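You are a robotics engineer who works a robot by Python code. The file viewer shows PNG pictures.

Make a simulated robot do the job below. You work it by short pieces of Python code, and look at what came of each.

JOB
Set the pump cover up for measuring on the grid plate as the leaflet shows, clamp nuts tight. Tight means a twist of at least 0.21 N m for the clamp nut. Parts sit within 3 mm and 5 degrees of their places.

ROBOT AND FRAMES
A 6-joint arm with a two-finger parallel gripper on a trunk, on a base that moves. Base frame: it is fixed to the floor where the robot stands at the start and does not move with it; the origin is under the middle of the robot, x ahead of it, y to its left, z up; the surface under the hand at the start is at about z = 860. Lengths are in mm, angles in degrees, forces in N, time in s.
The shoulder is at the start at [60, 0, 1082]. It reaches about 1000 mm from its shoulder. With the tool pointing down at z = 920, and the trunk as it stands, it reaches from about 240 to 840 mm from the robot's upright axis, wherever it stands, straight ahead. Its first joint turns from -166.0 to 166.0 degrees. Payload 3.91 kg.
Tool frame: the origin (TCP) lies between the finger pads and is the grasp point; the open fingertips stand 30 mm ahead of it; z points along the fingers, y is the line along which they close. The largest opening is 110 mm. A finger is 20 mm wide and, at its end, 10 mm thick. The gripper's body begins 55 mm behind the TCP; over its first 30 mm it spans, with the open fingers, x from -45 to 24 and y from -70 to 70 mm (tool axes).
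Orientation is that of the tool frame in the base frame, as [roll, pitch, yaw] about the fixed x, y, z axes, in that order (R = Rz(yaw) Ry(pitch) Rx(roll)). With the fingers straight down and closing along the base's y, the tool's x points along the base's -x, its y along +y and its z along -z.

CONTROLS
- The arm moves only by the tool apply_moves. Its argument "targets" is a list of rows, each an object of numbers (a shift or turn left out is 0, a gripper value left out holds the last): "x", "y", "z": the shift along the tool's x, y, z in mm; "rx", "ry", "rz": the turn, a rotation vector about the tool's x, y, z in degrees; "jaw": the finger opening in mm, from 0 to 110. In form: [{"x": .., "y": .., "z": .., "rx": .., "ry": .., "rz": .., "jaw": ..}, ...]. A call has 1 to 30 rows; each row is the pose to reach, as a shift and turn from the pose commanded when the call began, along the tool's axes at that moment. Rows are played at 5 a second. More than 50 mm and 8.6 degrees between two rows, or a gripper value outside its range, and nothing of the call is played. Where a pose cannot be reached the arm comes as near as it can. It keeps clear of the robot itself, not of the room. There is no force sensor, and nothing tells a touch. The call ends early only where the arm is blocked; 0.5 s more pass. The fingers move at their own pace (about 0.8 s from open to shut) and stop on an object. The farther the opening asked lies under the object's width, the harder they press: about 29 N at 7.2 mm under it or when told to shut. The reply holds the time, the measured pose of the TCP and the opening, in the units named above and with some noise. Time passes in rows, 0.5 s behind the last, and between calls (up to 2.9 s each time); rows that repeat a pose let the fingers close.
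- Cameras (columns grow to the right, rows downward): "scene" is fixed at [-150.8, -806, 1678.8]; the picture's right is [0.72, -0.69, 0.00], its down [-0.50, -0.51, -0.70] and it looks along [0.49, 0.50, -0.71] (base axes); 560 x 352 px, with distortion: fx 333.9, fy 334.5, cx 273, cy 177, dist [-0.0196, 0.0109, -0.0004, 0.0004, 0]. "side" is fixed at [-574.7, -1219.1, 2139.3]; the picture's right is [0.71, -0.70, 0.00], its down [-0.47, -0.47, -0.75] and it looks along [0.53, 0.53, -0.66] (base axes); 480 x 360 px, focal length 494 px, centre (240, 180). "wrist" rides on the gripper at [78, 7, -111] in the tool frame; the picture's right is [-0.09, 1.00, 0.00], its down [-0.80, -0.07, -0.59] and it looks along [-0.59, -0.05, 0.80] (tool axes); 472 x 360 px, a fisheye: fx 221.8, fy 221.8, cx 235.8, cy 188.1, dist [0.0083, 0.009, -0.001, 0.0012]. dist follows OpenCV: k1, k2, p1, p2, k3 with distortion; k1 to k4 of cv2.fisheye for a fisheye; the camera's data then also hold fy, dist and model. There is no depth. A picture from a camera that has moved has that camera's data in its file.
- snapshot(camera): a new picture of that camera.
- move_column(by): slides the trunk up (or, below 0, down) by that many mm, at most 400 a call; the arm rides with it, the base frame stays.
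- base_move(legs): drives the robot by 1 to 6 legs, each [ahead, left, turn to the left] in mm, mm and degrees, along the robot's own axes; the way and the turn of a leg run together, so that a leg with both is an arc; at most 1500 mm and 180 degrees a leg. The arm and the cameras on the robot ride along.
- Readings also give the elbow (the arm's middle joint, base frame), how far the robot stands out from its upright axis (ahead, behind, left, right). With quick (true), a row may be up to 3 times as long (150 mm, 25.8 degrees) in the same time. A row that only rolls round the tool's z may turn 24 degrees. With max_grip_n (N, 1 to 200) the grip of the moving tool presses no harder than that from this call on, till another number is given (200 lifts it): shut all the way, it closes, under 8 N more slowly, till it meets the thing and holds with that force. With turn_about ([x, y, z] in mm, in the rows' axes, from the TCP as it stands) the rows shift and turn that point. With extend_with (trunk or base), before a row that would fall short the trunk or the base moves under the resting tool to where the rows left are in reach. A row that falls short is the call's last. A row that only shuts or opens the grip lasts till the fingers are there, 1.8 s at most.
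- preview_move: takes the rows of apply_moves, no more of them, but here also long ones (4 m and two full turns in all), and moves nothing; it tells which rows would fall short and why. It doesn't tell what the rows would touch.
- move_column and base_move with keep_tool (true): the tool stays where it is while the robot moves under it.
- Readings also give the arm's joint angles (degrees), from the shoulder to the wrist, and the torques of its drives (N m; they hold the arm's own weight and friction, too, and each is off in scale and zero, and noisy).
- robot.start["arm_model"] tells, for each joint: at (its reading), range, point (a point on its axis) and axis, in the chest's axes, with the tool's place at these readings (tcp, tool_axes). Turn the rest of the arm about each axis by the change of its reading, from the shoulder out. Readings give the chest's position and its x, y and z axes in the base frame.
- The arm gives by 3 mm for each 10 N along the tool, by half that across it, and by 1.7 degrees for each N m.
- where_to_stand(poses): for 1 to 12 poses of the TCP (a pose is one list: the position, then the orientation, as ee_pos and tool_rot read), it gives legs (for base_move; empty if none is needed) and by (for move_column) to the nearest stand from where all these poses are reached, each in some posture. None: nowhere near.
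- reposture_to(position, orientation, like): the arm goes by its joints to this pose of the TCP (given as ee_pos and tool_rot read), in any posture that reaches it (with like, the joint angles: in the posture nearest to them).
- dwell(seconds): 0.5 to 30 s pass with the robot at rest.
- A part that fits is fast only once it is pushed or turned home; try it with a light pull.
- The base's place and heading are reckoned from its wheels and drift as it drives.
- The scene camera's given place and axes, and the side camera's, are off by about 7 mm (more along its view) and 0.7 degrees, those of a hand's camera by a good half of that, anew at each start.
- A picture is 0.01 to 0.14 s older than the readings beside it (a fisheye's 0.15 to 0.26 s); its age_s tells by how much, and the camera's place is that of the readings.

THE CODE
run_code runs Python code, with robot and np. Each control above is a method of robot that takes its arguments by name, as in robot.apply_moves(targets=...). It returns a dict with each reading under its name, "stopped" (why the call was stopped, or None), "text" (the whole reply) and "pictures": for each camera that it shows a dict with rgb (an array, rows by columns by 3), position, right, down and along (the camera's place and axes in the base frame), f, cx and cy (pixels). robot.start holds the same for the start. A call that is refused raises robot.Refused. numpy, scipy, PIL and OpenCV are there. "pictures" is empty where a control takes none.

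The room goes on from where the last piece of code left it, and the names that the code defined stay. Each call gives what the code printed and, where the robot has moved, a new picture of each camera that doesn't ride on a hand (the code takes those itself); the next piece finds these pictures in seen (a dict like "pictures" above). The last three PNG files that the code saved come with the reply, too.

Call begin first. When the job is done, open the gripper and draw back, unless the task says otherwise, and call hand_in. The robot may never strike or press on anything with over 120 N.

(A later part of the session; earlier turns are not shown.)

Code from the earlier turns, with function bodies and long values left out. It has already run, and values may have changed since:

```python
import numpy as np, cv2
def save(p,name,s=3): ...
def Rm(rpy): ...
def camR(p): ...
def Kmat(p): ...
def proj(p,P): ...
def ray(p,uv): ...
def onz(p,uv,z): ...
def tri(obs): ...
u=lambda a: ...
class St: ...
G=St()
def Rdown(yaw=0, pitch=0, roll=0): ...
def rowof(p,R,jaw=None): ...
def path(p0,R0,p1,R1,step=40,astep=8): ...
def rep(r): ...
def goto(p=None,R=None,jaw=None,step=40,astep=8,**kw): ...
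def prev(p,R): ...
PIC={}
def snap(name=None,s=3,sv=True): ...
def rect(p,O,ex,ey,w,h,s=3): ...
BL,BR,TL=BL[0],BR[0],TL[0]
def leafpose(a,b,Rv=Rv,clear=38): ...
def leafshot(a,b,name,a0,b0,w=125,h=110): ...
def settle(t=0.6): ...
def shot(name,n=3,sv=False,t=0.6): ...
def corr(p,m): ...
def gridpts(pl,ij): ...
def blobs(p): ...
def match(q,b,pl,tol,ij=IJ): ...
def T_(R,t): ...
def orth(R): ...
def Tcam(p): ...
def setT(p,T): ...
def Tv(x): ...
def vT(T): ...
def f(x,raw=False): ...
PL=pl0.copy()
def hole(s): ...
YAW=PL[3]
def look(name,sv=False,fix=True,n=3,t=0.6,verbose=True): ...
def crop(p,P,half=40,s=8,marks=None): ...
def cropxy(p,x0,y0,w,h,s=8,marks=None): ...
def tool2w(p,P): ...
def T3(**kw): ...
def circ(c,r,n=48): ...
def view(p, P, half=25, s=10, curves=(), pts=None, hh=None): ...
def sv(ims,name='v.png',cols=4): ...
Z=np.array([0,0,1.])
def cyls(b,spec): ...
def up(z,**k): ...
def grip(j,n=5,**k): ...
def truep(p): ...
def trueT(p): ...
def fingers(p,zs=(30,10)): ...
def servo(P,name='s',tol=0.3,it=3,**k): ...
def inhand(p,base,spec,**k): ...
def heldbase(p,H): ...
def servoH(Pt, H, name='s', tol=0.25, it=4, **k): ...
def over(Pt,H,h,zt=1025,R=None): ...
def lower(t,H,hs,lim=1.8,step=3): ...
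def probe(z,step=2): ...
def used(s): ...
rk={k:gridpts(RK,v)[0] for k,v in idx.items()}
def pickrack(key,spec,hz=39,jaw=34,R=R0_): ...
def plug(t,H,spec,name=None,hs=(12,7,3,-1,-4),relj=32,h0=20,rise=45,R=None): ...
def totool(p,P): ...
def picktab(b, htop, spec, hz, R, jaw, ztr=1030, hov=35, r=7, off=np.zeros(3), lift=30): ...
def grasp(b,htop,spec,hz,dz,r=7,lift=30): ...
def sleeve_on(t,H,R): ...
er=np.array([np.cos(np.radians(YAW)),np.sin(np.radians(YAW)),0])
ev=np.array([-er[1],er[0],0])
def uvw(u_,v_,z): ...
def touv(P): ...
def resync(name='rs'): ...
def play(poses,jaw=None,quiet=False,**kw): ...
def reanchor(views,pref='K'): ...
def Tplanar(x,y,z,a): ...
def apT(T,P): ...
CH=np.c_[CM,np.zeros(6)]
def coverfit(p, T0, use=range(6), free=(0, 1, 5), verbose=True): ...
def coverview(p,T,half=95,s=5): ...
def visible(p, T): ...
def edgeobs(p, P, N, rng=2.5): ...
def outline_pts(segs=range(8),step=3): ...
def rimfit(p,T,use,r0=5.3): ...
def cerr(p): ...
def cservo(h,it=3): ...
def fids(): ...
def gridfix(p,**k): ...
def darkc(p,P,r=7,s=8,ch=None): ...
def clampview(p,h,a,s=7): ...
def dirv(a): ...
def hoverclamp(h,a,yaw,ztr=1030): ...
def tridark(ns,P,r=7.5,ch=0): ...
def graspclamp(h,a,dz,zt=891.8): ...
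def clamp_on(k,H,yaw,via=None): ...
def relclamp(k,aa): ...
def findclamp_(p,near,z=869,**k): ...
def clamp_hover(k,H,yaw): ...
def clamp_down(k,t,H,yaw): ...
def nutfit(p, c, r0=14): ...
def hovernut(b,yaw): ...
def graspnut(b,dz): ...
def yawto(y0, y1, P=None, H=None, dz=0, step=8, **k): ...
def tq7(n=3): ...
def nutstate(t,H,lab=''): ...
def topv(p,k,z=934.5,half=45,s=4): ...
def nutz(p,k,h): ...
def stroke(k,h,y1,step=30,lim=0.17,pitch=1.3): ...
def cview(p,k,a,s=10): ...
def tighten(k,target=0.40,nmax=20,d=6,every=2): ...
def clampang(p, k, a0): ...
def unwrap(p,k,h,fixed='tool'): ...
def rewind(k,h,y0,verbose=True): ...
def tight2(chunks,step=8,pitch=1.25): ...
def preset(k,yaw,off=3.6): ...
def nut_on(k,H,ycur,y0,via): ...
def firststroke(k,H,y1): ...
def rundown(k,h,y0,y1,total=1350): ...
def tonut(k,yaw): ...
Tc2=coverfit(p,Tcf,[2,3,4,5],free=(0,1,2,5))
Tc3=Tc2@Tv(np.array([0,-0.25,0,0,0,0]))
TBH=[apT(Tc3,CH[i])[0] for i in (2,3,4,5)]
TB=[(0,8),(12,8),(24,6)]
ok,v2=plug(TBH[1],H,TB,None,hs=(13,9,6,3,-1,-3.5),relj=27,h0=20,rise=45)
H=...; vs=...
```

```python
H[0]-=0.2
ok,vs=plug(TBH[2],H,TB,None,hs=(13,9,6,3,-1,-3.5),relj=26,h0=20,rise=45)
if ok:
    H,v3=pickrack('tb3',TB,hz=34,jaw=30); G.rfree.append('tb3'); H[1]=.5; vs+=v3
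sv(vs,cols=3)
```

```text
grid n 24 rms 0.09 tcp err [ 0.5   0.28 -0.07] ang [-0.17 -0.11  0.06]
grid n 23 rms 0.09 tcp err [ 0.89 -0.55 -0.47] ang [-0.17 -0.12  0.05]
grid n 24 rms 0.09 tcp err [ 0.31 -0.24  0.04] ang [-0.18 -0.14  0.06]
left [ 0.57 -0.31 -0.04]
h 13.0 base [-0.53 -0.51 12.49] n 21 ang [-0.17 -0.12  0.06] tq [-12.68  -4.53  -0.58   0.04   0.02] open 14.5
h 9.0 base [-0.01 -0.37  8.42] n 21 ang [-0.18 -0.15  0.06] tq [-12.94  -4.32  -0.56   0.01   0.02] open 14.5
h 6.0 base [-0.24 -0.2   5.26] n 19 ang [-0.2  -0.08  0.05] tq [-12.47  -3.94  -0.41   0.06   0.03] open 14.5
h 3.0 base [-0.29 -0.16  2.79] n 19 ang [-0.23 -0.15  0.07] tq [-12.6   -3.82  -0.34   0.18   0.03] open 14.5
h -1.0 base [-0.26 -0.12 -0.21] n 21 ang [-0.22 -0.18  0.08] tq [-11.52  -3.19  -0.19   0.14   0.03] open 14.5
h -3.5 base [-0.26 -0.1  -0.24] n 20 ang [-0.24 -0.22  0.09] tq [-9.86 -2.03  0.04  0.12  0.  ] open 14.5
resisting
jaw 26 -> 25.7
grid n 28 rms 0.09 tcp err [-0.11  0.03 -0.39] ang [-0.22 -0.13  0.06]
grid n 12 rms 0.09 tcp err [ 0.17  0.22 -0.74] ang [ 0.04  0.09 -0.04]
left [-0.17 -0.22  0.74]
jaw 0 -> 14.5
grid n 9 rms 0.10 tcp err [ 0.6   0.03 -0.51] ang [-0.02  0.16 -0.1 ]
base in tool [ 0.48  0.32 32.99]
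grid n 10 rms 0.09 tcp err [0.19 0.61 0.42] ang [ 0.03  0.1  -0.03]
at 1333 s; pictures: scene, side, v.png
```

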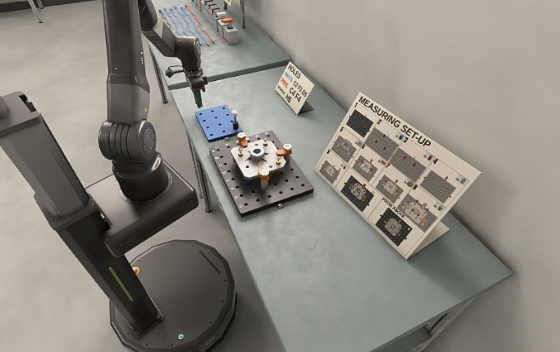

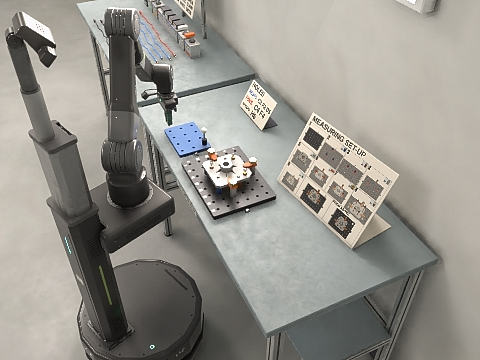

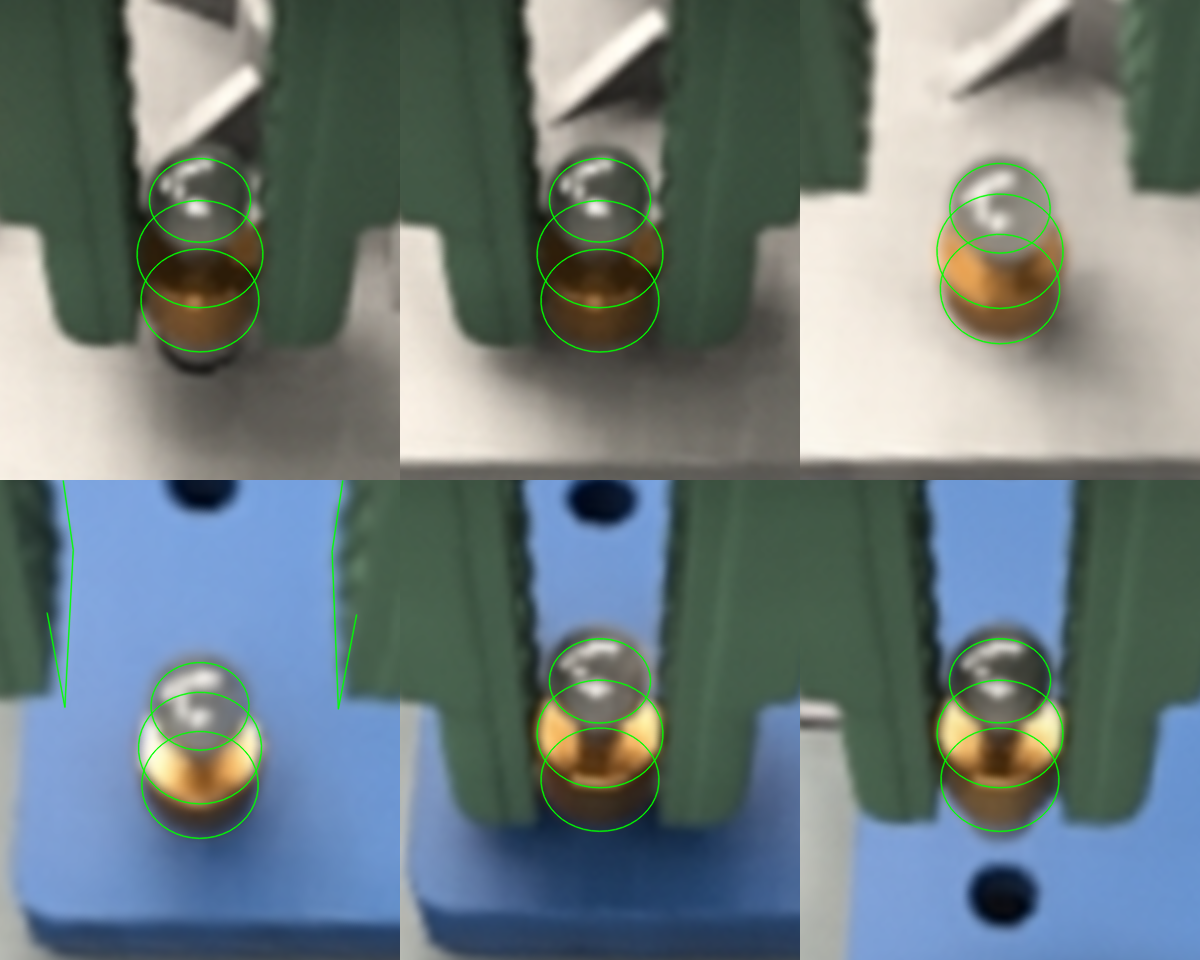

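```python
H[0]-=0.2
ok,vs=plug(TBH[3],H,TB,None,hs=(13,9,6,3,-1,-3.5),relj=26,h0=20,rise=45); sv(vs)
up(1060,quiet=True)
HS=np.array([0,.5,18])+20*np.array([np.sin(np.radians(25)),0,np.cos(np.radians(25))])
Rp=Rdown(YAW-70,25); Rq=Rdown(YAW+60,25)
tp=rk['sph']-Rp@HS; tq_=hole('H6')-Rq@HS; print(tp,tq_)
ps=path(G.p,G.R,np.r_[tp[:2],1060],Rp,100,20); ps+=path(ps[-1][0],Rp,tp,Rp,30); print(robot.preview_move(targets=[rowof(a,b) for a,b in ps])['text'])
ps=path(G.p,G.R,np.r_[tq_[:2],1060],Rq,100,20); ps+=path(ps[-1][0],Rq,tq_,Rq,30); print(robot.preview_move(targets=[rowof(a,b) for a,b in ps])['text'])
for R,tt in ((Rp,tp),(Rq,tq_)):
    pts=np.array([[87,0,-106],[25,70,-55],[25,-70,-55],[-45,70,-55],[-45,-70,-55],[10,18,30],[10,-18,30],[0,0,-205]],float); print(touv(tt+pts@R.T))
print(touv([hole('G3'),hole('E6'),TBH[1],hole('H6'),BL]))
```

```text
grid n 19 rms 0.17 tcp err [ 0.45 -0.96 -0.27] ang [ 0.01 -0.    0.08]
grid n 19 rms 0.13 tcp err [ 0.52 -0.3  -0.7 ] ang [ 0.   -0.03  0.06]
grid n 18 rms 0.12 tcp err [ 0.47 -0.86 -0.21] ang [ 0.   -0.01  0.08]
left [0.06 0.56 0.21]
h 13.0 base [-0.16 -0.24 12.34] n 19 ang [-0.02 -0.02  0.1 ] tq [-12.87  -4.73  -0.61   0.01   0.03] open 14.5
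h 9.0 base [ 0.07 -0.5   8.69] n 19 ang [ 0.01 -0.03  0.07] tq [-13.14  -4.73  -0.67  -0.04   0.01] open 14.5
h 6.0 base [-0.14 -0.31  5.2 ] n 19 ang [-0.01 -0.02  0.07] tq [-13.3   -4.37  -0.61   0.03   0.04] open 14.5
h 3.0 base [-0.01 -0.32  2.47] n 17 ang [0.02 0.04 0.1 ] tq [-13.11  -4.49  -0.58   0.     0.02] open 14.5
h -1.0 base [-0.17 -0.26 -0.36] n 17 ang [0.   0.03 0.08] tq [-12.63  -3.12  -0.37   0.23   0.03] open 14.5
h -3.5 base [-0.17 -0.25 -0.4 ] n 17 ang [-0.02 -0.01  0.09] tq [-10.15  -2.07  -0.09   0.23   0.01] open 14.5
resisting
jaw 26 -> 25.7
grid n 25 rms 0.14 tcp err [-0.23 -0.47 -0.16] ang [0.04 0.   0.06]
[474.47  65.83 912.01] [ 436.87 -337.67  915.61]
every row is in reach
every row is in reach
[[ 385.59  331.53  971.31]
 [ 477.96  282.42  951.3 ]
 [ 346.41  234.54  951.3 ]
 [ 499.66  222.8   980.88]
 [ 368.1   174.92  980.88]
 [ 446.03  218.1   880.6 ]
 [ 412.21  205.79  880.6 ]
 [ 398.25  296.76 1097.81]]
[[ 460.61 -285.8   974.92]
 [ 438.86 -183.47  954.9 ]
 [ 560.1  -253.47  954.9 ]
 [ 470.58 -128.53  984.48]
 [ 591.82 -198.53  984.48]
 [ 508.65 -166.59  884.2 ]
 [ 539.83 -184.59  884.2 ]
 [ 479.11 -253.75 1101.41]]
[[ 405.8  -131.88  879.3 ]
 [ 525.8   -51.88  879.3 ]
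 [ 474.1   -89.41  924.9 ]
 [ 525.8  -171.88  879.3 ]
 [ 601.45 -107.06  862.09]]
at 1354 s; pictures: scene, side, v.png
```

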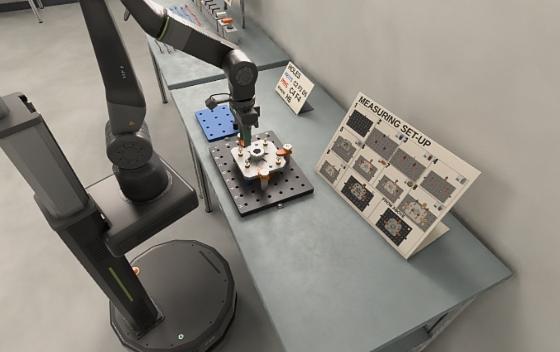

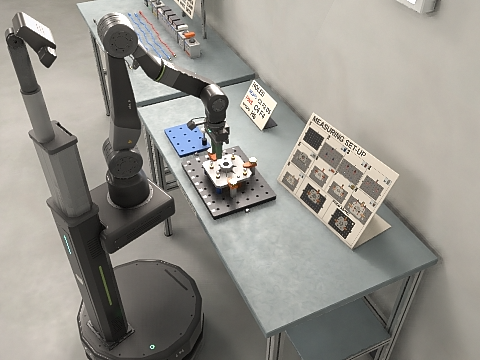

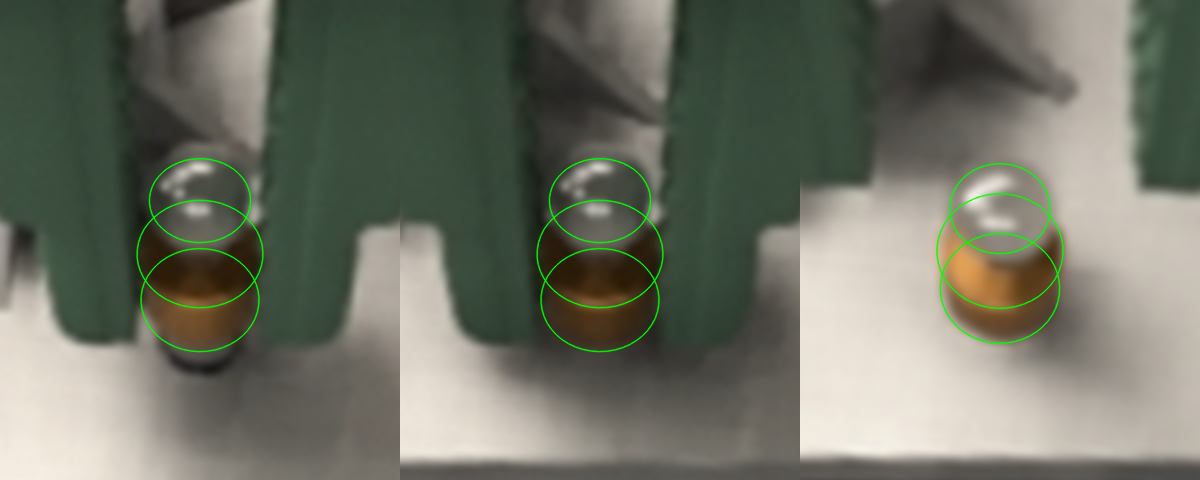

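```python
SPH=[(0,11),(28,11),(72.5,12)]
b=rk['sph']
goto([430,0,1060],Rdown(YAW-70),jaw=42,quiet=True); goto(np.r_[tp[:2],1060],Rp,quiet=True); goto(tp+Z*100,step=15,quiet=True); goto(tp+Z*90,step=5,quiet=True)
p=servoH(b+Z*90,HS,tol=.5,it=2); print(G.last['joint angles'])
v0=view(p,b+Z*50,30,7,cyls(b,SPH)+fingers(p),hh=55)
dz=heldbase(p,HS)[2]-(G.p+G.R@HS)[2]
up(tp[2]+30-dz,step=8,quiet=True); p=look('h2'); print(heldbase(p,HS)-b,G.last['joint angles'])
sv([v0,view(p,b+Z*40,30,7,cyls(b,SPH)+fingers(p),hh=55)])
```

```text
grid n 17 rms 0.13 tcp err [-0.06  0.17 -0.34] ang [-0.1  -0.08  0.23]
left [-0.02 -0.11  0.33]
[-27.9, 34.7, 0.0, 102.0, -26.6, 58.1, 133.9]
grid n 7 rms 0.21 tcp err [ 0.11  0.32 -0.7 ] ang [ 0.   -0.13  0.2 ]
[ 0.22  0.32 29.63] [-27.7, 41.7, 0.0, 104.2, -29.9, 49.8, 139.2]
at 1363 s; pictures: scene, side, v.png
```

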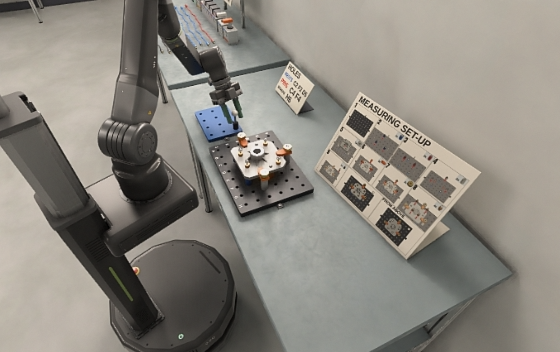

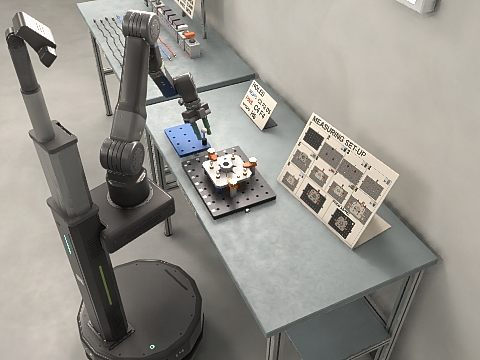

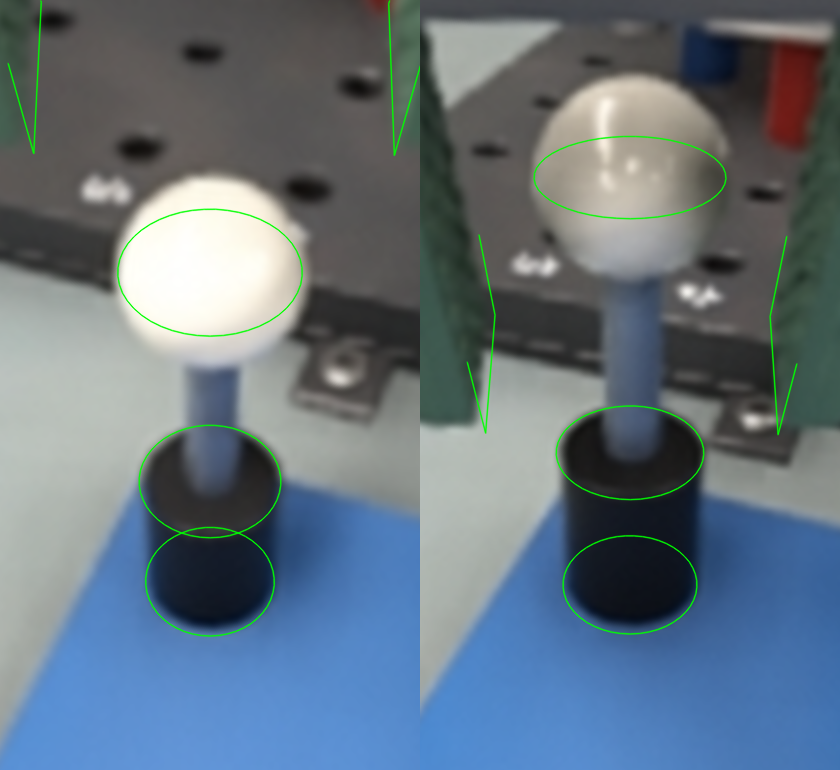

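```python
up(tp[2]+0.5-dz,step=5,quiet=True); p0=look('g0'); print(G.last['joint torques'],heldbase(p0,HS)-b)
grip(30,n=3); grip(0); p1=look('g1'); H=totool(p1,b); print('H',H,HS)
up(G.p[2]+15,step=3,quiet=True); up(G.p[2]+25,step=8,quiet=True); p3=look('g3')
sv([view(p1,b+Z*35,30,7,cyls(b,SPH),hh=50),view(p3,heldbase(p3,H)+Z*35,30,7,cyls(heldbase(p3,H),SPH),hh=50)])
```

```text
no fix 3
[0.02, -19.64, -0.42, -3.74, -0.62, 0.34, 0.03] [ 0.   -0.    0.83]
jaw 30 -> 29.7
jaw 0 -> 21.1
no fix 3
H [ 8.8   0.5  36.88] [ 8.45  0.5  36.13]
grid n 9 rms 0.12 tcp err [-1.04  0.48  0.96] ang [-0.07 -0.04  0.26]
at 1373 s; pictures: scene, side, v.png
```

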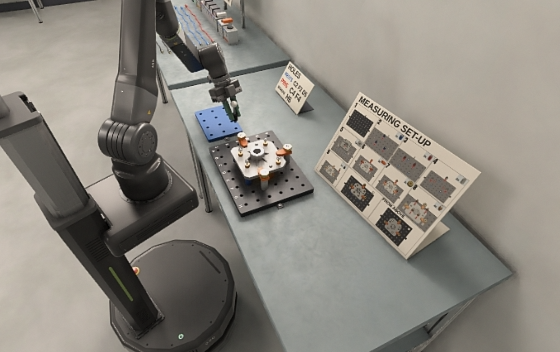

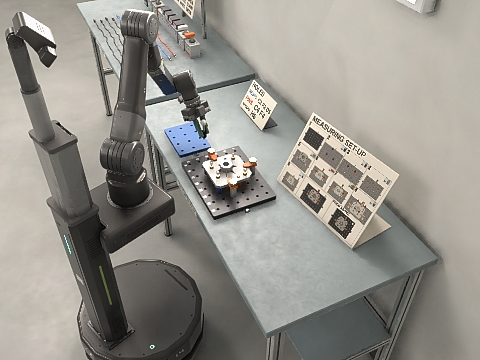

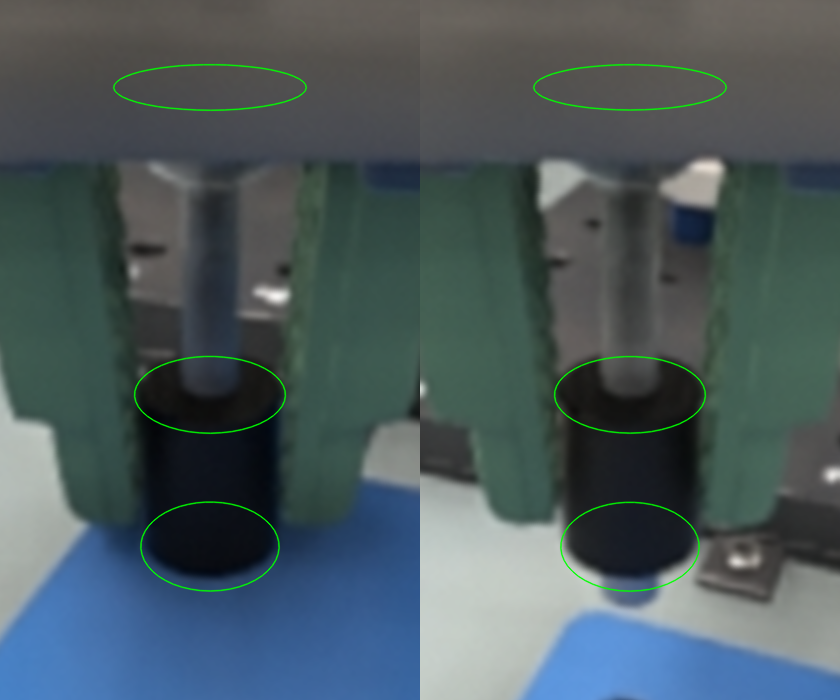

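```python
H=np.array([8.4,0.5,36.2]); G.rfree.append('sph')
up(1070,step=20,quiet=True); goto([470,-150,1080],quiet=True)
for y in (YAW-35,YAW,YAW+30,YAW+60): goto(R=Rdown(y,25),quiet=True)
print(G.last['joint angles'])
t=hole('H6'); over(t,H,20,zt=1060); p=servoH(t+Z*20,H,tol=.35); print(G.last['joint angles'])
bw=heldbase(p,H); sv([view(p,bw+Z*5,25,10,cyls(bw,SPH)+[circ(bw-Z*9,4.5),circ(t,5)],hh=35)]); save(p,'w.png',2)
```

```text
[22.7, 21.5, 0.0, 95.4, 27.8, 54.6, -78.3]
grid n 8 rms 0.20 tcp err [ 1.33 -0.52  0.98] ang [-0.01 -0.14 -0.19]
grid n 8 rms 0.19 tcp err [1.48 0.17 0.79] ang [-0.01 -0.12 -0.19]
grid n 9 rms 0.17 tcp err [ 1.04 -0.01  0.55] ang [ 0.07 -0.14 -0.15]
grid n 8 rms 0.22 tcp err [1.39 0.41 0.49] ang [-0.   -0.11 -0.14]
left [-0.33 -0.38 -0.5 ]
[45.5, 45.7, 0.0, 84.0, 32.0, 53.1, -106.5]
at 1390 s; pictures: scene, side, v.png, w.png
```

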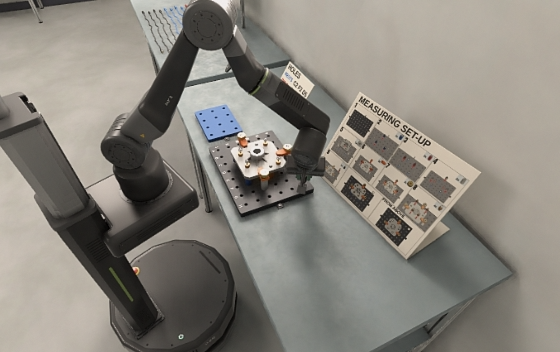

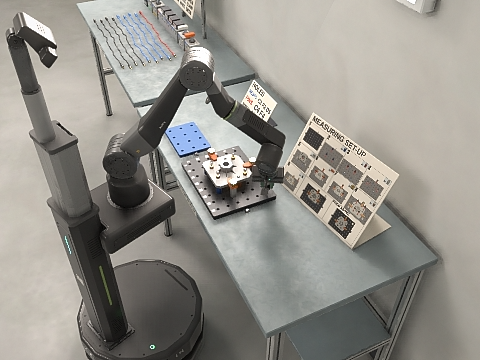

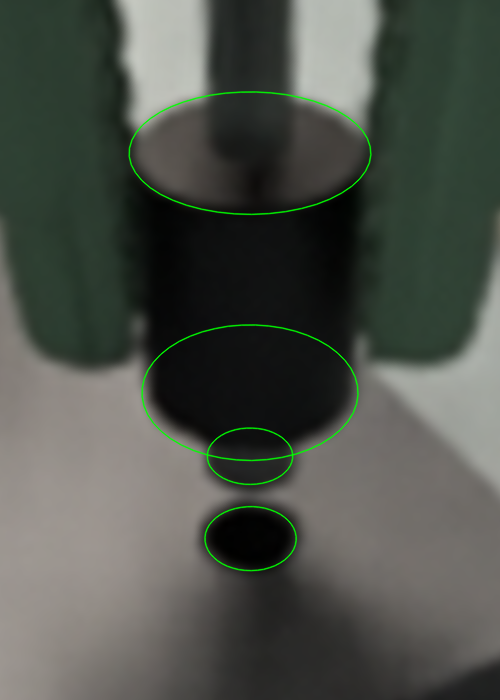

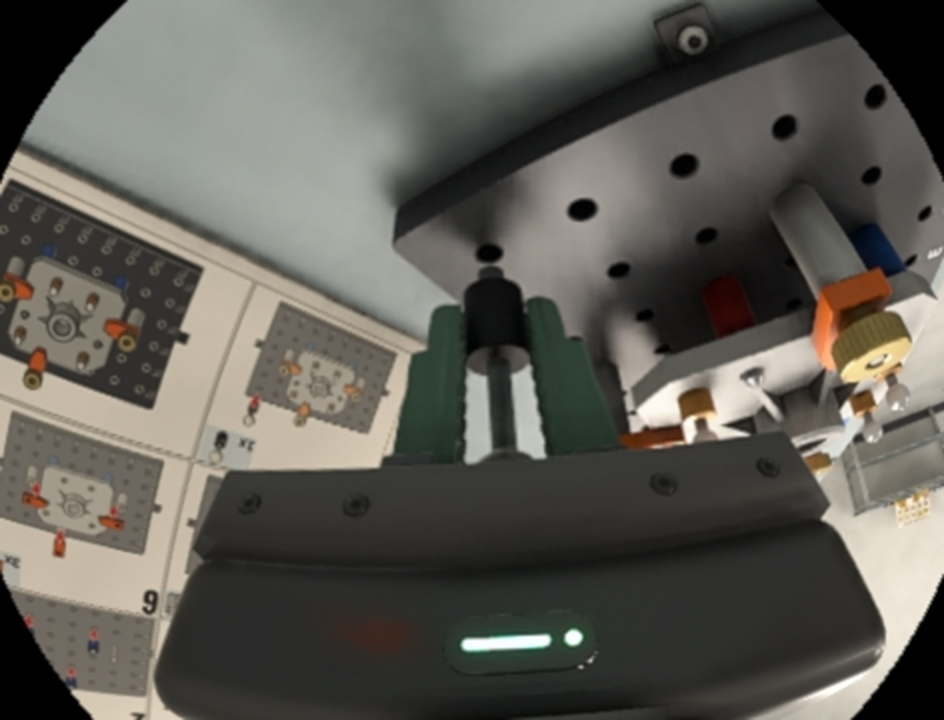

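```python
o=lower(t,H,[13,9,6,3,-1,-3.5]); p=o[-1]; e=heldbase(p,H)-t
vs=[view(q,heldbase(q,H)+Z*10,25,7,cyls(heldbase(q,H),SPH),hh=35) for q in (o[0],o[-1])]
if p['ng']>=4 and e[2]<1.3:
    up(G.p[2]+2.5,quiet=True); grip(44); up(G.p[2]+40,step=6,quiet=True); up(G.p[2]+60,step=10,quiet=True); used('H6')
    p=look('a'); vs.append(view(p,t+Z*42,25,5,cyls(t,SPH),hh=50))
sv(vs)
```

```text
h 13.0 base [ 0.44 -0.31 12.3 ] n 7 ang [-0.03 -0.06 -0.17] tq [-22.82  -6.12  -0.23   0.14   0.02] open 21.1
h 9.0 base [-0.47 -0.51  8.39] n 7 ang [-0.1   0.17 -0.1 ] tq [-22.88  -6.17   0.29   0.1    0.04] open 21.1
h 6.0 base [-0.51 -0.59  5.87] n 8 ang [-0.15  0.13 -0.05] tq [-22.19  -5.95   0.32   0.24   0.04] open 21.1
h 3.0 base [-0.46 -0.62  3.42] n 7 ang [-0.23  0.25  0.21] tq [-22.18  -5.96   0.29   0.26   0.02] open 21.1
h -1.0 base [-0.48 -0.46  0.73] n 7 ang [0.05 0.16 0.21] tq [-20.17  -5.21   0.17   0.1    0.  ] open 21.1
h -3.5 base [-1.14 -0.01 -4.  ] n 0 ang None tq [-16.57  -3.81  -0.36  -0.42  -0.03] open 21.1
at 1397 s; pictures: scene, side, v.png
```

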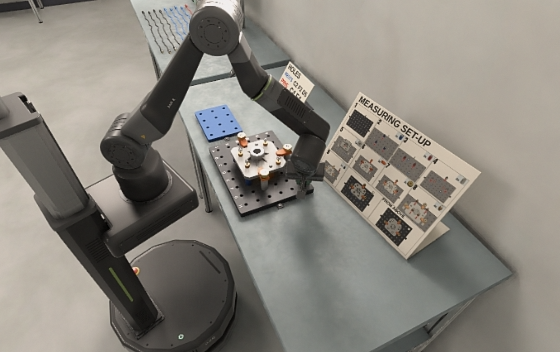

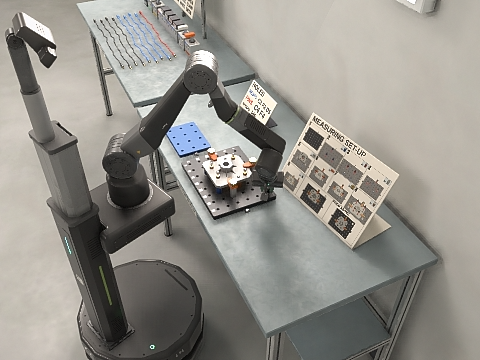

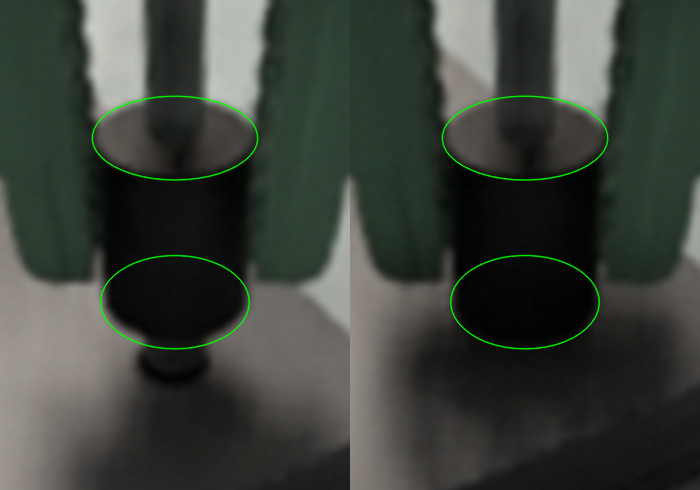

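```python
up(G.p[2]+3,quiet=True); p=look('d'); e=heldbase(p,H)-t; print(e)
vs=[]
if p['ng']>=4 and e[2]<1.3:
    grip(44); up(G.p[2]+40,step=6,quiet=True); p=look('a0'); vs.append(view(p,t+Z*42,25,7,cyls(t,SPH),hh=55))
    up(G.p[2]+60,step=10,quiet=True); used('H6')
    p=look('a'); vs.append(view(p,t+Z*42,25,7,cyls(t,SPH),hh=55))
    sv(vs)
```

```text
grid n 7 rms 0.32 tcp err [ 0.75 -0.55  1.76] ang [0.08 0.12 0.2 ]
[-0.49 -0.5   0.75]
jaw 44 -> 44.1
grid n 8 rms 0.28 tcp err [ 0.95  0.16 -0.37] ang [ 0.05 -0.01 -0.07]
grid n 13 rms 0.17 tcp err [ 1.11  0.35 -0.68] ang [ 0.18 -0.03 -0.1 ]
at 1404 s; pictures: scene, side, v.png
```

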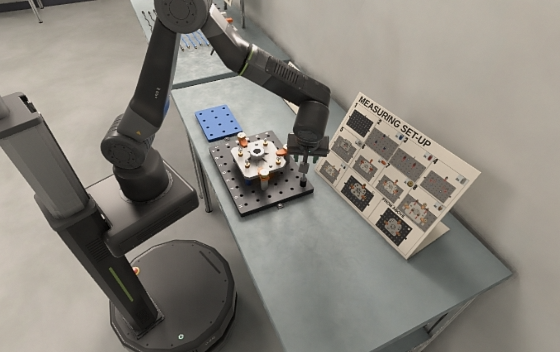

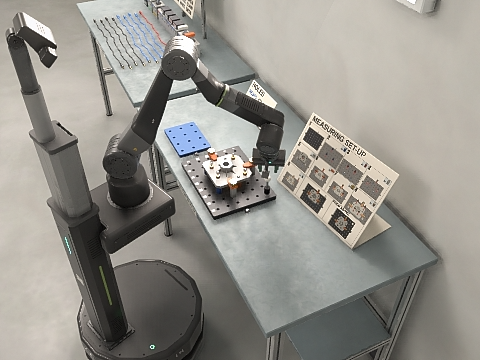

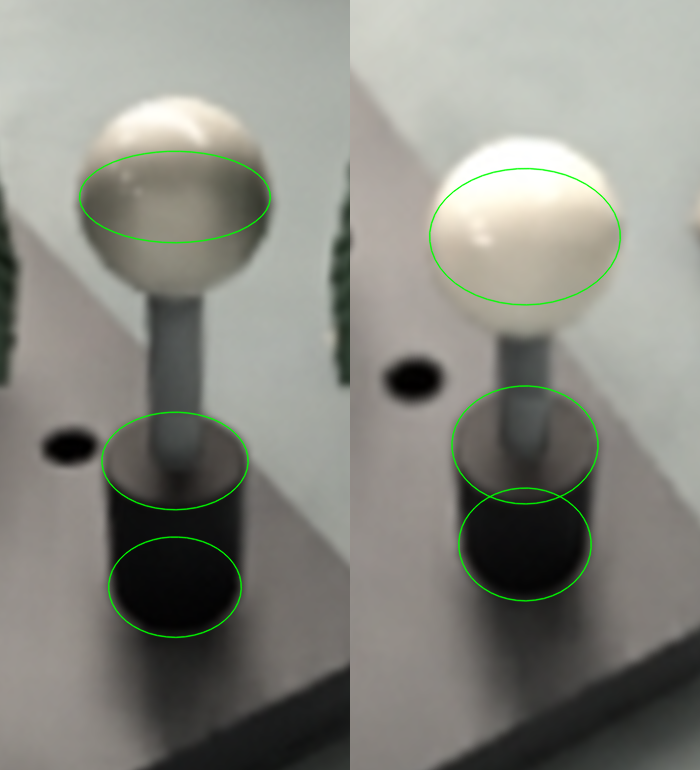

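```python
up(1080,quiet=True); goto([430,-200,1080],Rdown(YAW+30,0),jaw=110,quiet=True)
goto([450,-180,1085],Rdown(YAW),quiet=True); p=look('Z0',sv=True,n=4)
cc=gridpts(PL,(3.5,2.5))[0]
top=rect(p,np.r_[cc[:2],930]+140*er+180*ev,-ev,-er,360,280,3.5)
goto([380,-140,1040],Rdown(YAW+90),quiet=True); p1=look('Z1')
goto([400,-220,1040],Rdown(YAW-90),quiet=True); p2=look('Z2')
goto([440,-190,1040],Rdown(YAW),quiet=True); p3=look('Z3')
print('B3',clampang(p1,'B3',YAW-90),'G3',clampang(p2,'G3',YAW+90),'E6',clampang(p3,'E6',YAW+180))
sv([top],'t.png')
ims=[cview(p1,'B3',YAW-90,5),cview(p2,'G3',YAW+90,5),cview(p3,'E6',YAW+180,5),view(p3,hole('H6')+Z*40,30,5,cyls(hole('H6'),SPH),hh=35)]
for q in (p3,p2):
    ims+=[view(q,h_+Z*12,22,7,cyls(h_,TB)) for h_ in TBH]
sv(ims)
```

```text
grid n 29 rms 0.11 tcp err [-0.52 -0.11  0.52] ang [-0.18  0.16  0.15]
grid n 14 rms 0.13 tcp err [-0.07  0.08 -0.02] ang [-0.18  0.14  0.22]
grid n 9 rms 0.13 tcp err [-1.06 -0.04  0.25] ang [-0.04 -0.07 -0.02]
grid n 21 rms 0.18 tcp err [-0.97  0.03  0.88] ang [ 0.14  0.06 -0.05]
B3 -1.8285852067970438 G3 -3.635506999289788 E6 -1.5892300647022637
at 1421 s; pictures: scene, side, Z0.png, t.png, v.png
```

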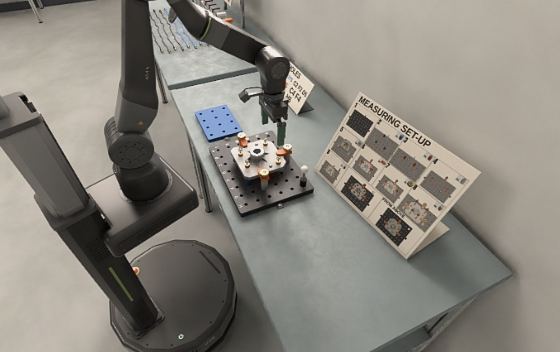

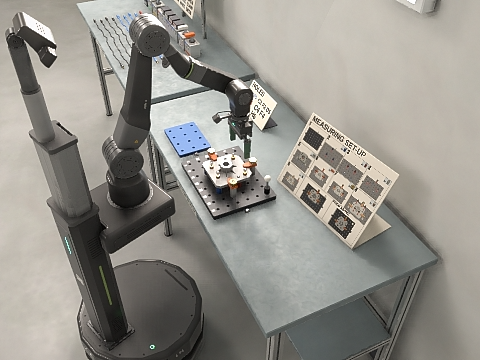

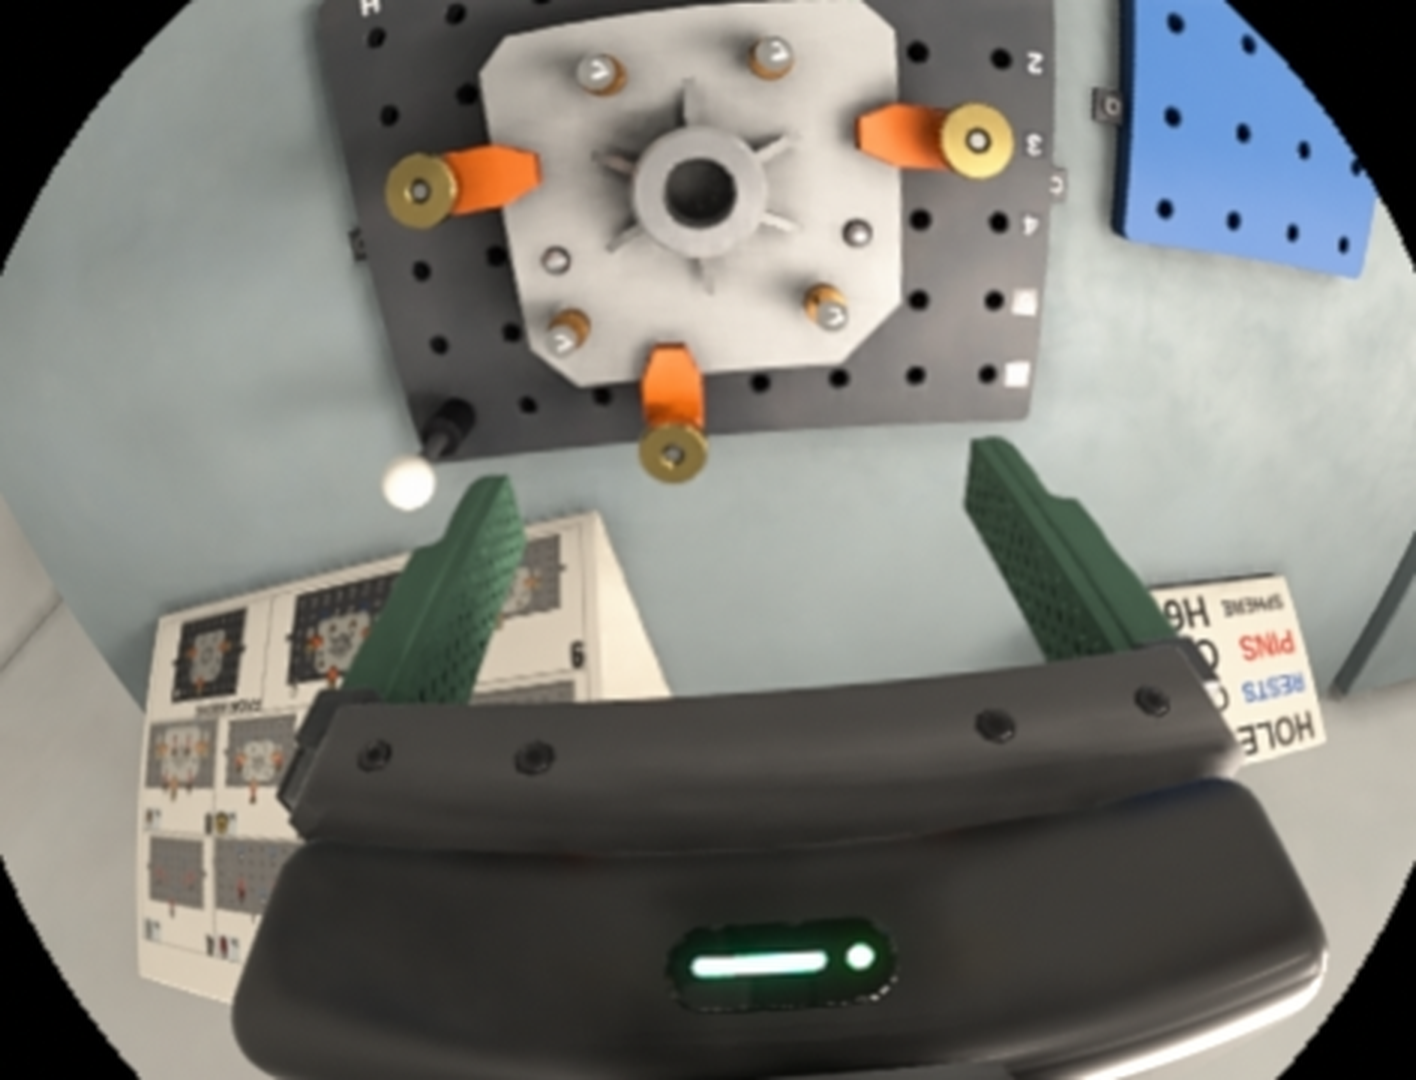

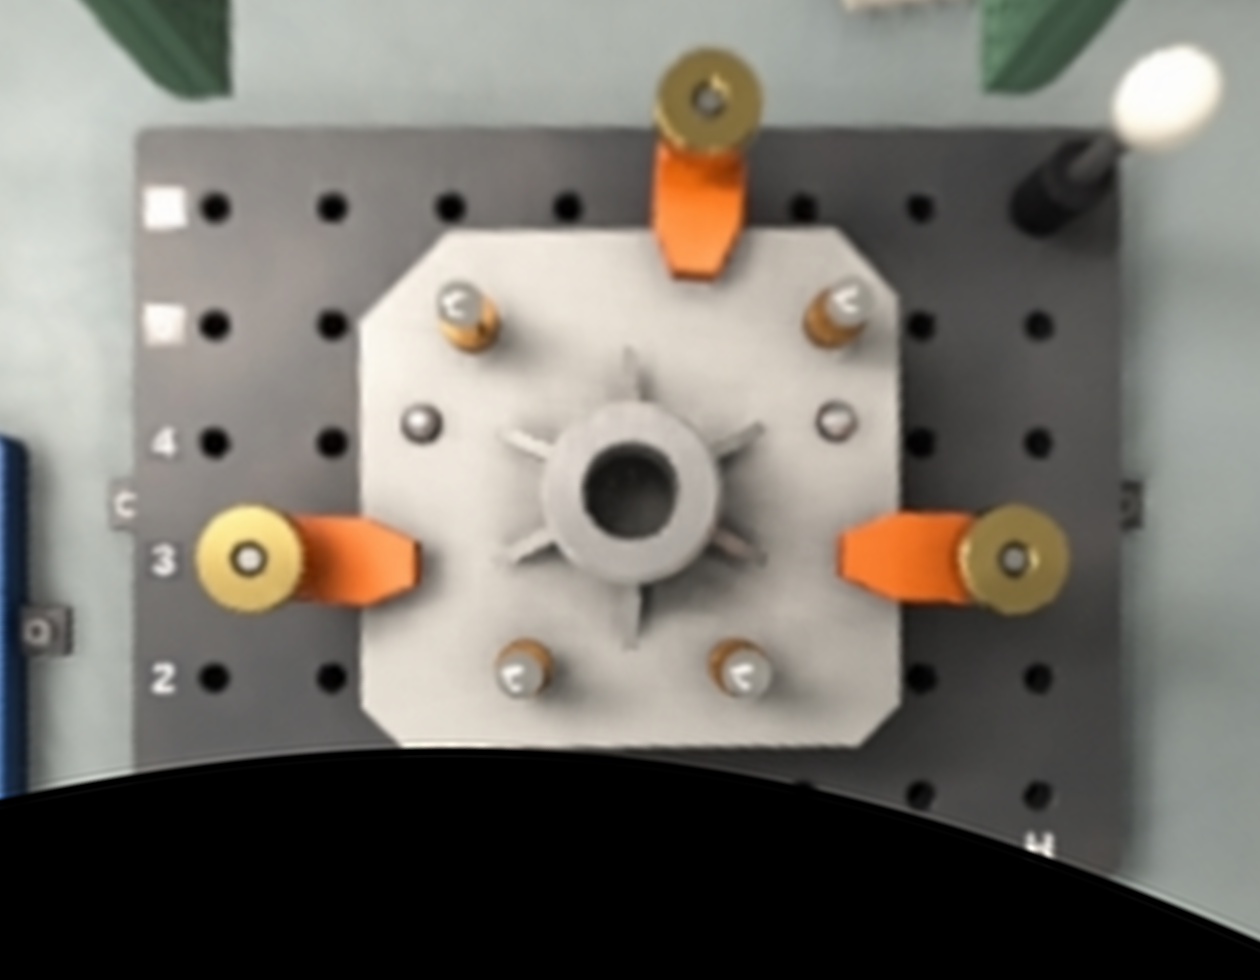

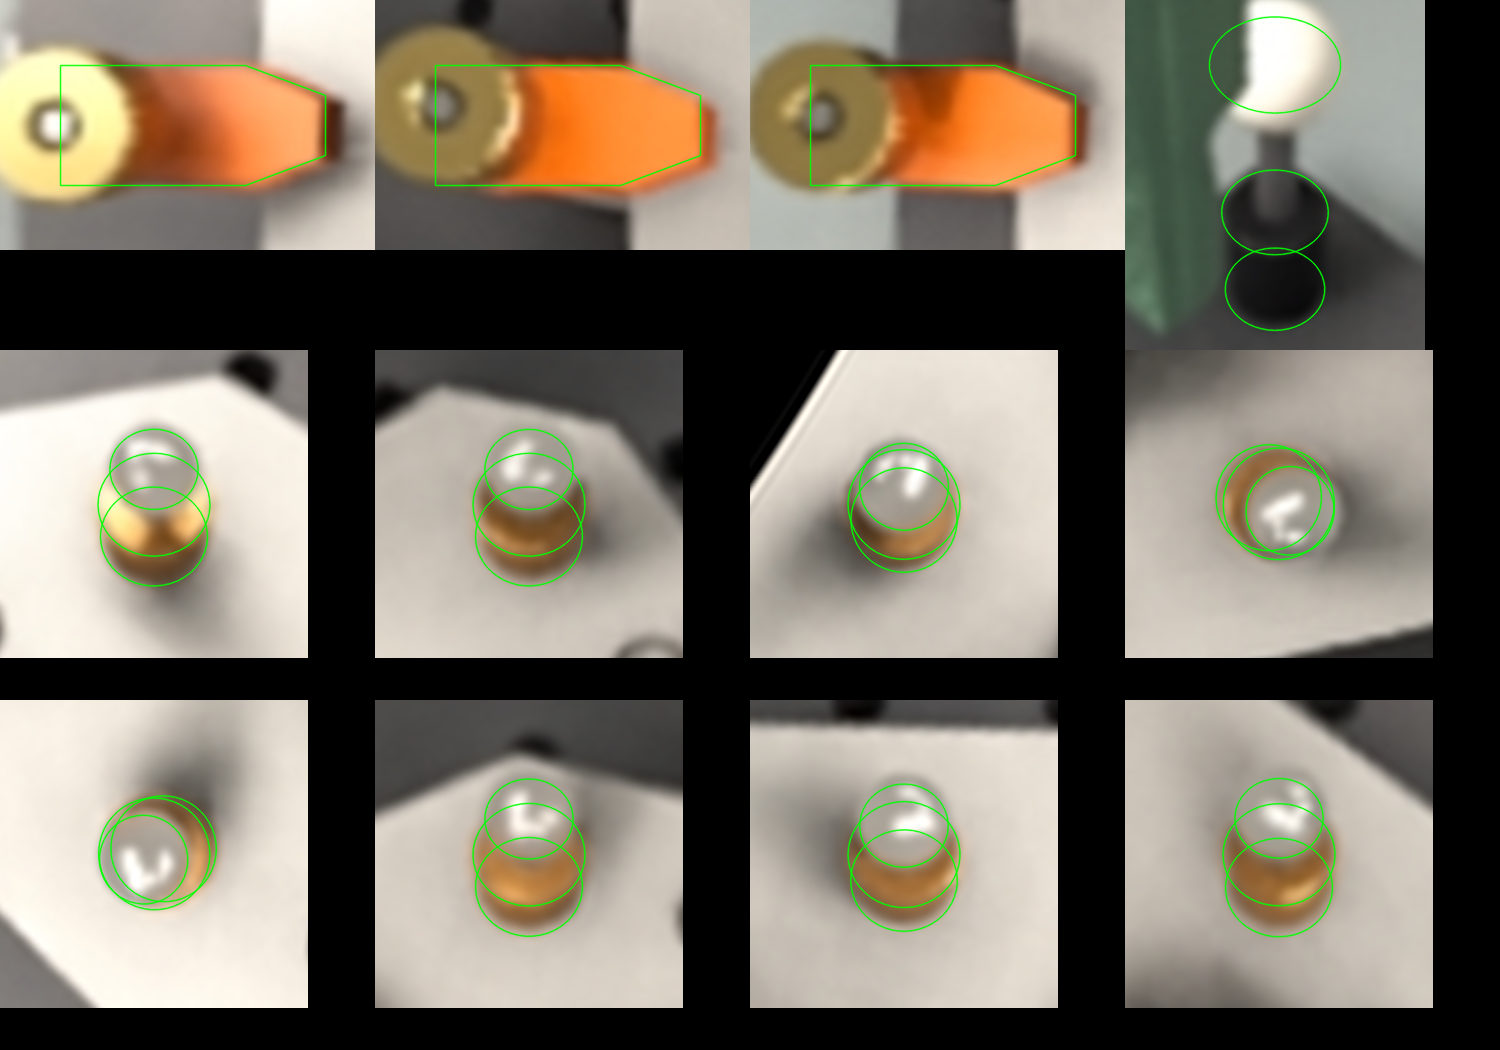

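```python
import inspect
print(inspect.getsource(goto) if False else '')
print(G.p, hole('G3'))
h=hole('G3')
goto([h[0],h[1],1040],Rdown(YAW-45),jaw=110)
goto([h[0],h[1],1020],Rdown(YAW-90),jaw=110)
robot.dwell(seconds=0.8)
p=look('G3chk')
print(clampang(p,'G3',YAW+90))
```

```text
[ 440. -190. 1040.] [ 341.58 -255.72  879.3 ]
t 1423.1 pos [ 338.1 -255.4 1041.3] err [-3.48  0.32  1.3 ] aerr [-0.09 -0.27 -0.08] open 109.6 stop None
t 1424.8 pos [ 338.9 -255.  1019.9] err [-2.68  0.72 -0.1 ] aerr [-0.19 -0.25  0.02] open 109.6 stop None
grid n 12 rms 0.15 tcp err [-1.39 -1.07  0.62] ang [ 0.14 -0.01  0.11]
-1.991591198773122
at 1426 s; pictures: scene, side
```

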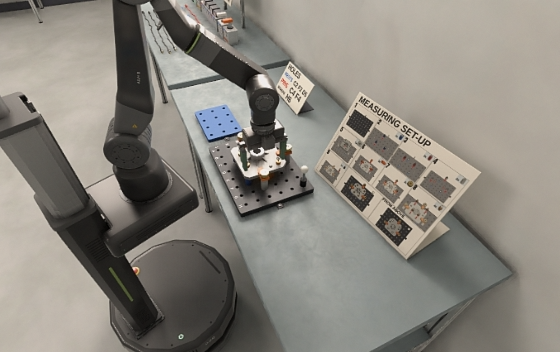

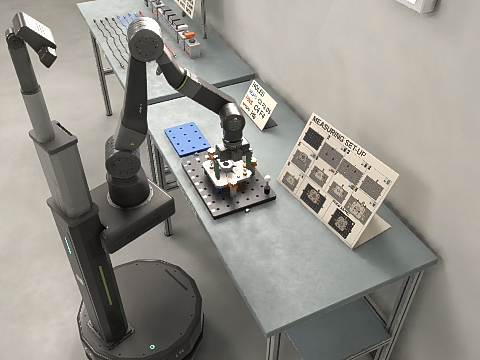

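```python
up(1100)
goto([380,-200,1100],Rdown(YAW-45),jaw=110)
goto([400,-200,1100],Rdown(YAW),jaw=110)
robot.dwell(seconds=0.8)
r=robot.snapshot(camera='wrist')
from PIL import Image
Image.fromarray(r['pictures']['wrist']['rgb']).resize((1180,900),Image.LANCZOS).save('final_w.png')
up(1170)
goto([360,100,1230],Rdown(0),jaw=110)
print(robot.dwell(seconds=2)['text'])
```

```text
t 1427.7 pos [ 339.9 -253.9 1100.4] err [-1.68  1.82  0.4 ] aerr [-0.03 -0.09 -0.08] open 109.6 stop None
t 1429.3 pos [ 379.7 -198.9 1100.6] err [-0.3  1.1  0.6] aerr [ 0.04 -0.31 -0.28] open 109.6 stop None
t 1431.0 pos [ 397.3 -200.3 1099.2] err [-2.7 -0.3 -0.8] aerr [ 0.16 -0.16  0.12] open 109.6 stop None
t 1432.5 pos [ 399.1 -199.5 1170.9] err [-0.9  0.5  0.9] aerr [ 0.12 -0.25 -0.18] open 109.6 stop None
t 1434.7 pos [ 358.6  101.8 1230.1] err [-1.4  1.8  0.1] aerr [-0.3 -0.1 -0.3] open 109.6 stop None
clock: 1436.7
ee_pos: [358.8, 101.9, 1229.9]
tool_rot: [-179.8, 0.0, 179.7]
opening: 109.6
joint angles: [-30.8, 0.6, 0.0, 93.8, -0.1, 85.6, 31.0]
joint torques: [0.19, -6.52, -0.09, -9.18, -0.99, -0.02, 0.0]
elbow: [20.5, -22.9, 1512.0]
trunk travel left (down, up): [-497.0, 43.0]
robot x, y, heading: [-1.7, 3.6, -0.1]
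stands out: [408.0, 280.0, 280.0, 280.0]
chest position: [0.7, -0.6, 1083.0]
chest axes: [[1.0, 0.0, 0.0], [0.0, 1.0, -0.0002], [0.0, 0.0002, 1.0]]
at 1437 s; pictures: scene, side, final_w.png
```

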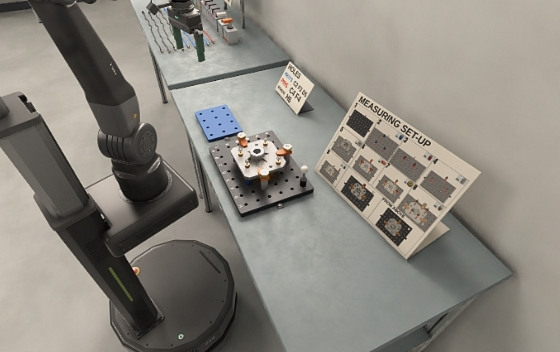

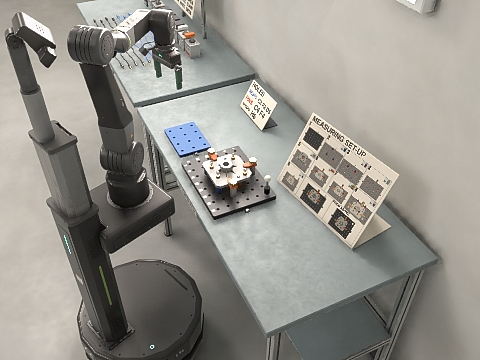

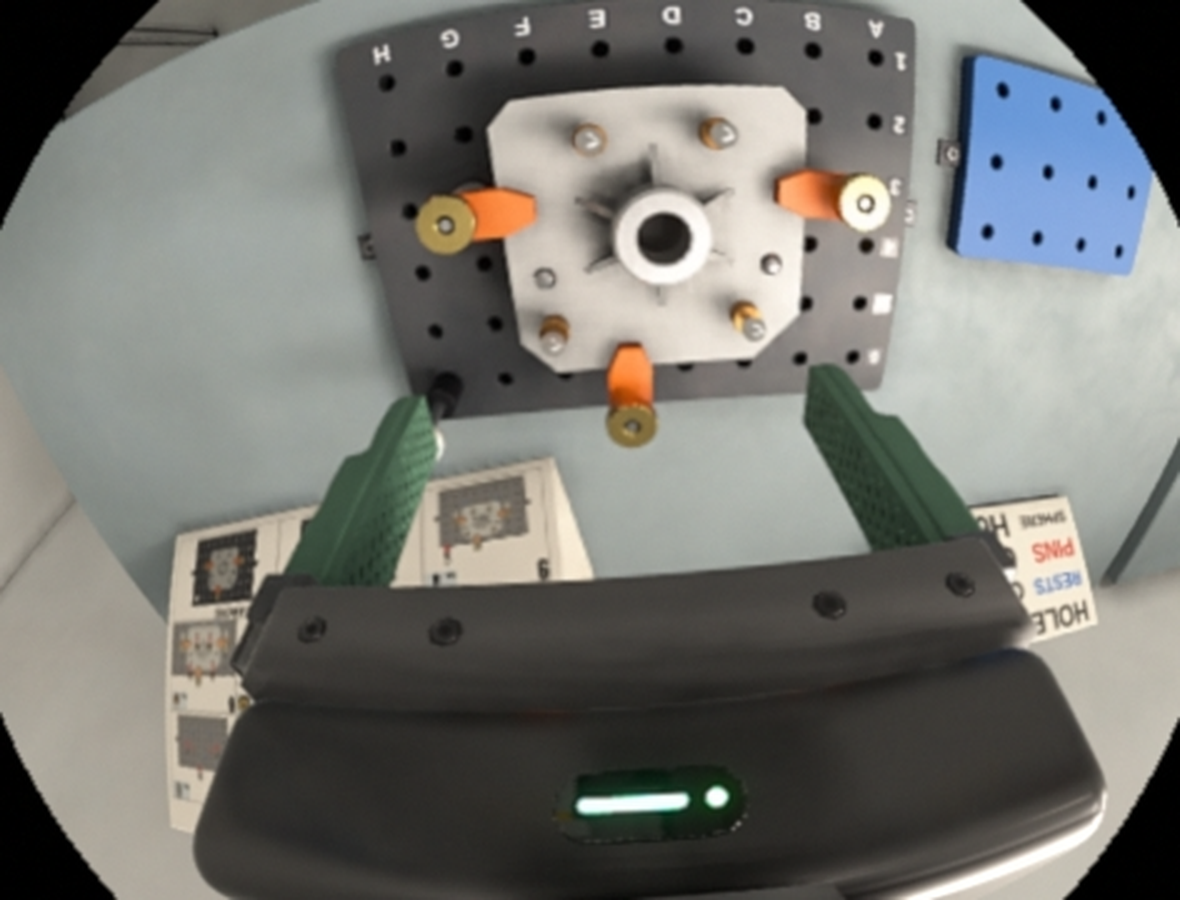

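Request:
hand_in()

```text
Handed in.
```

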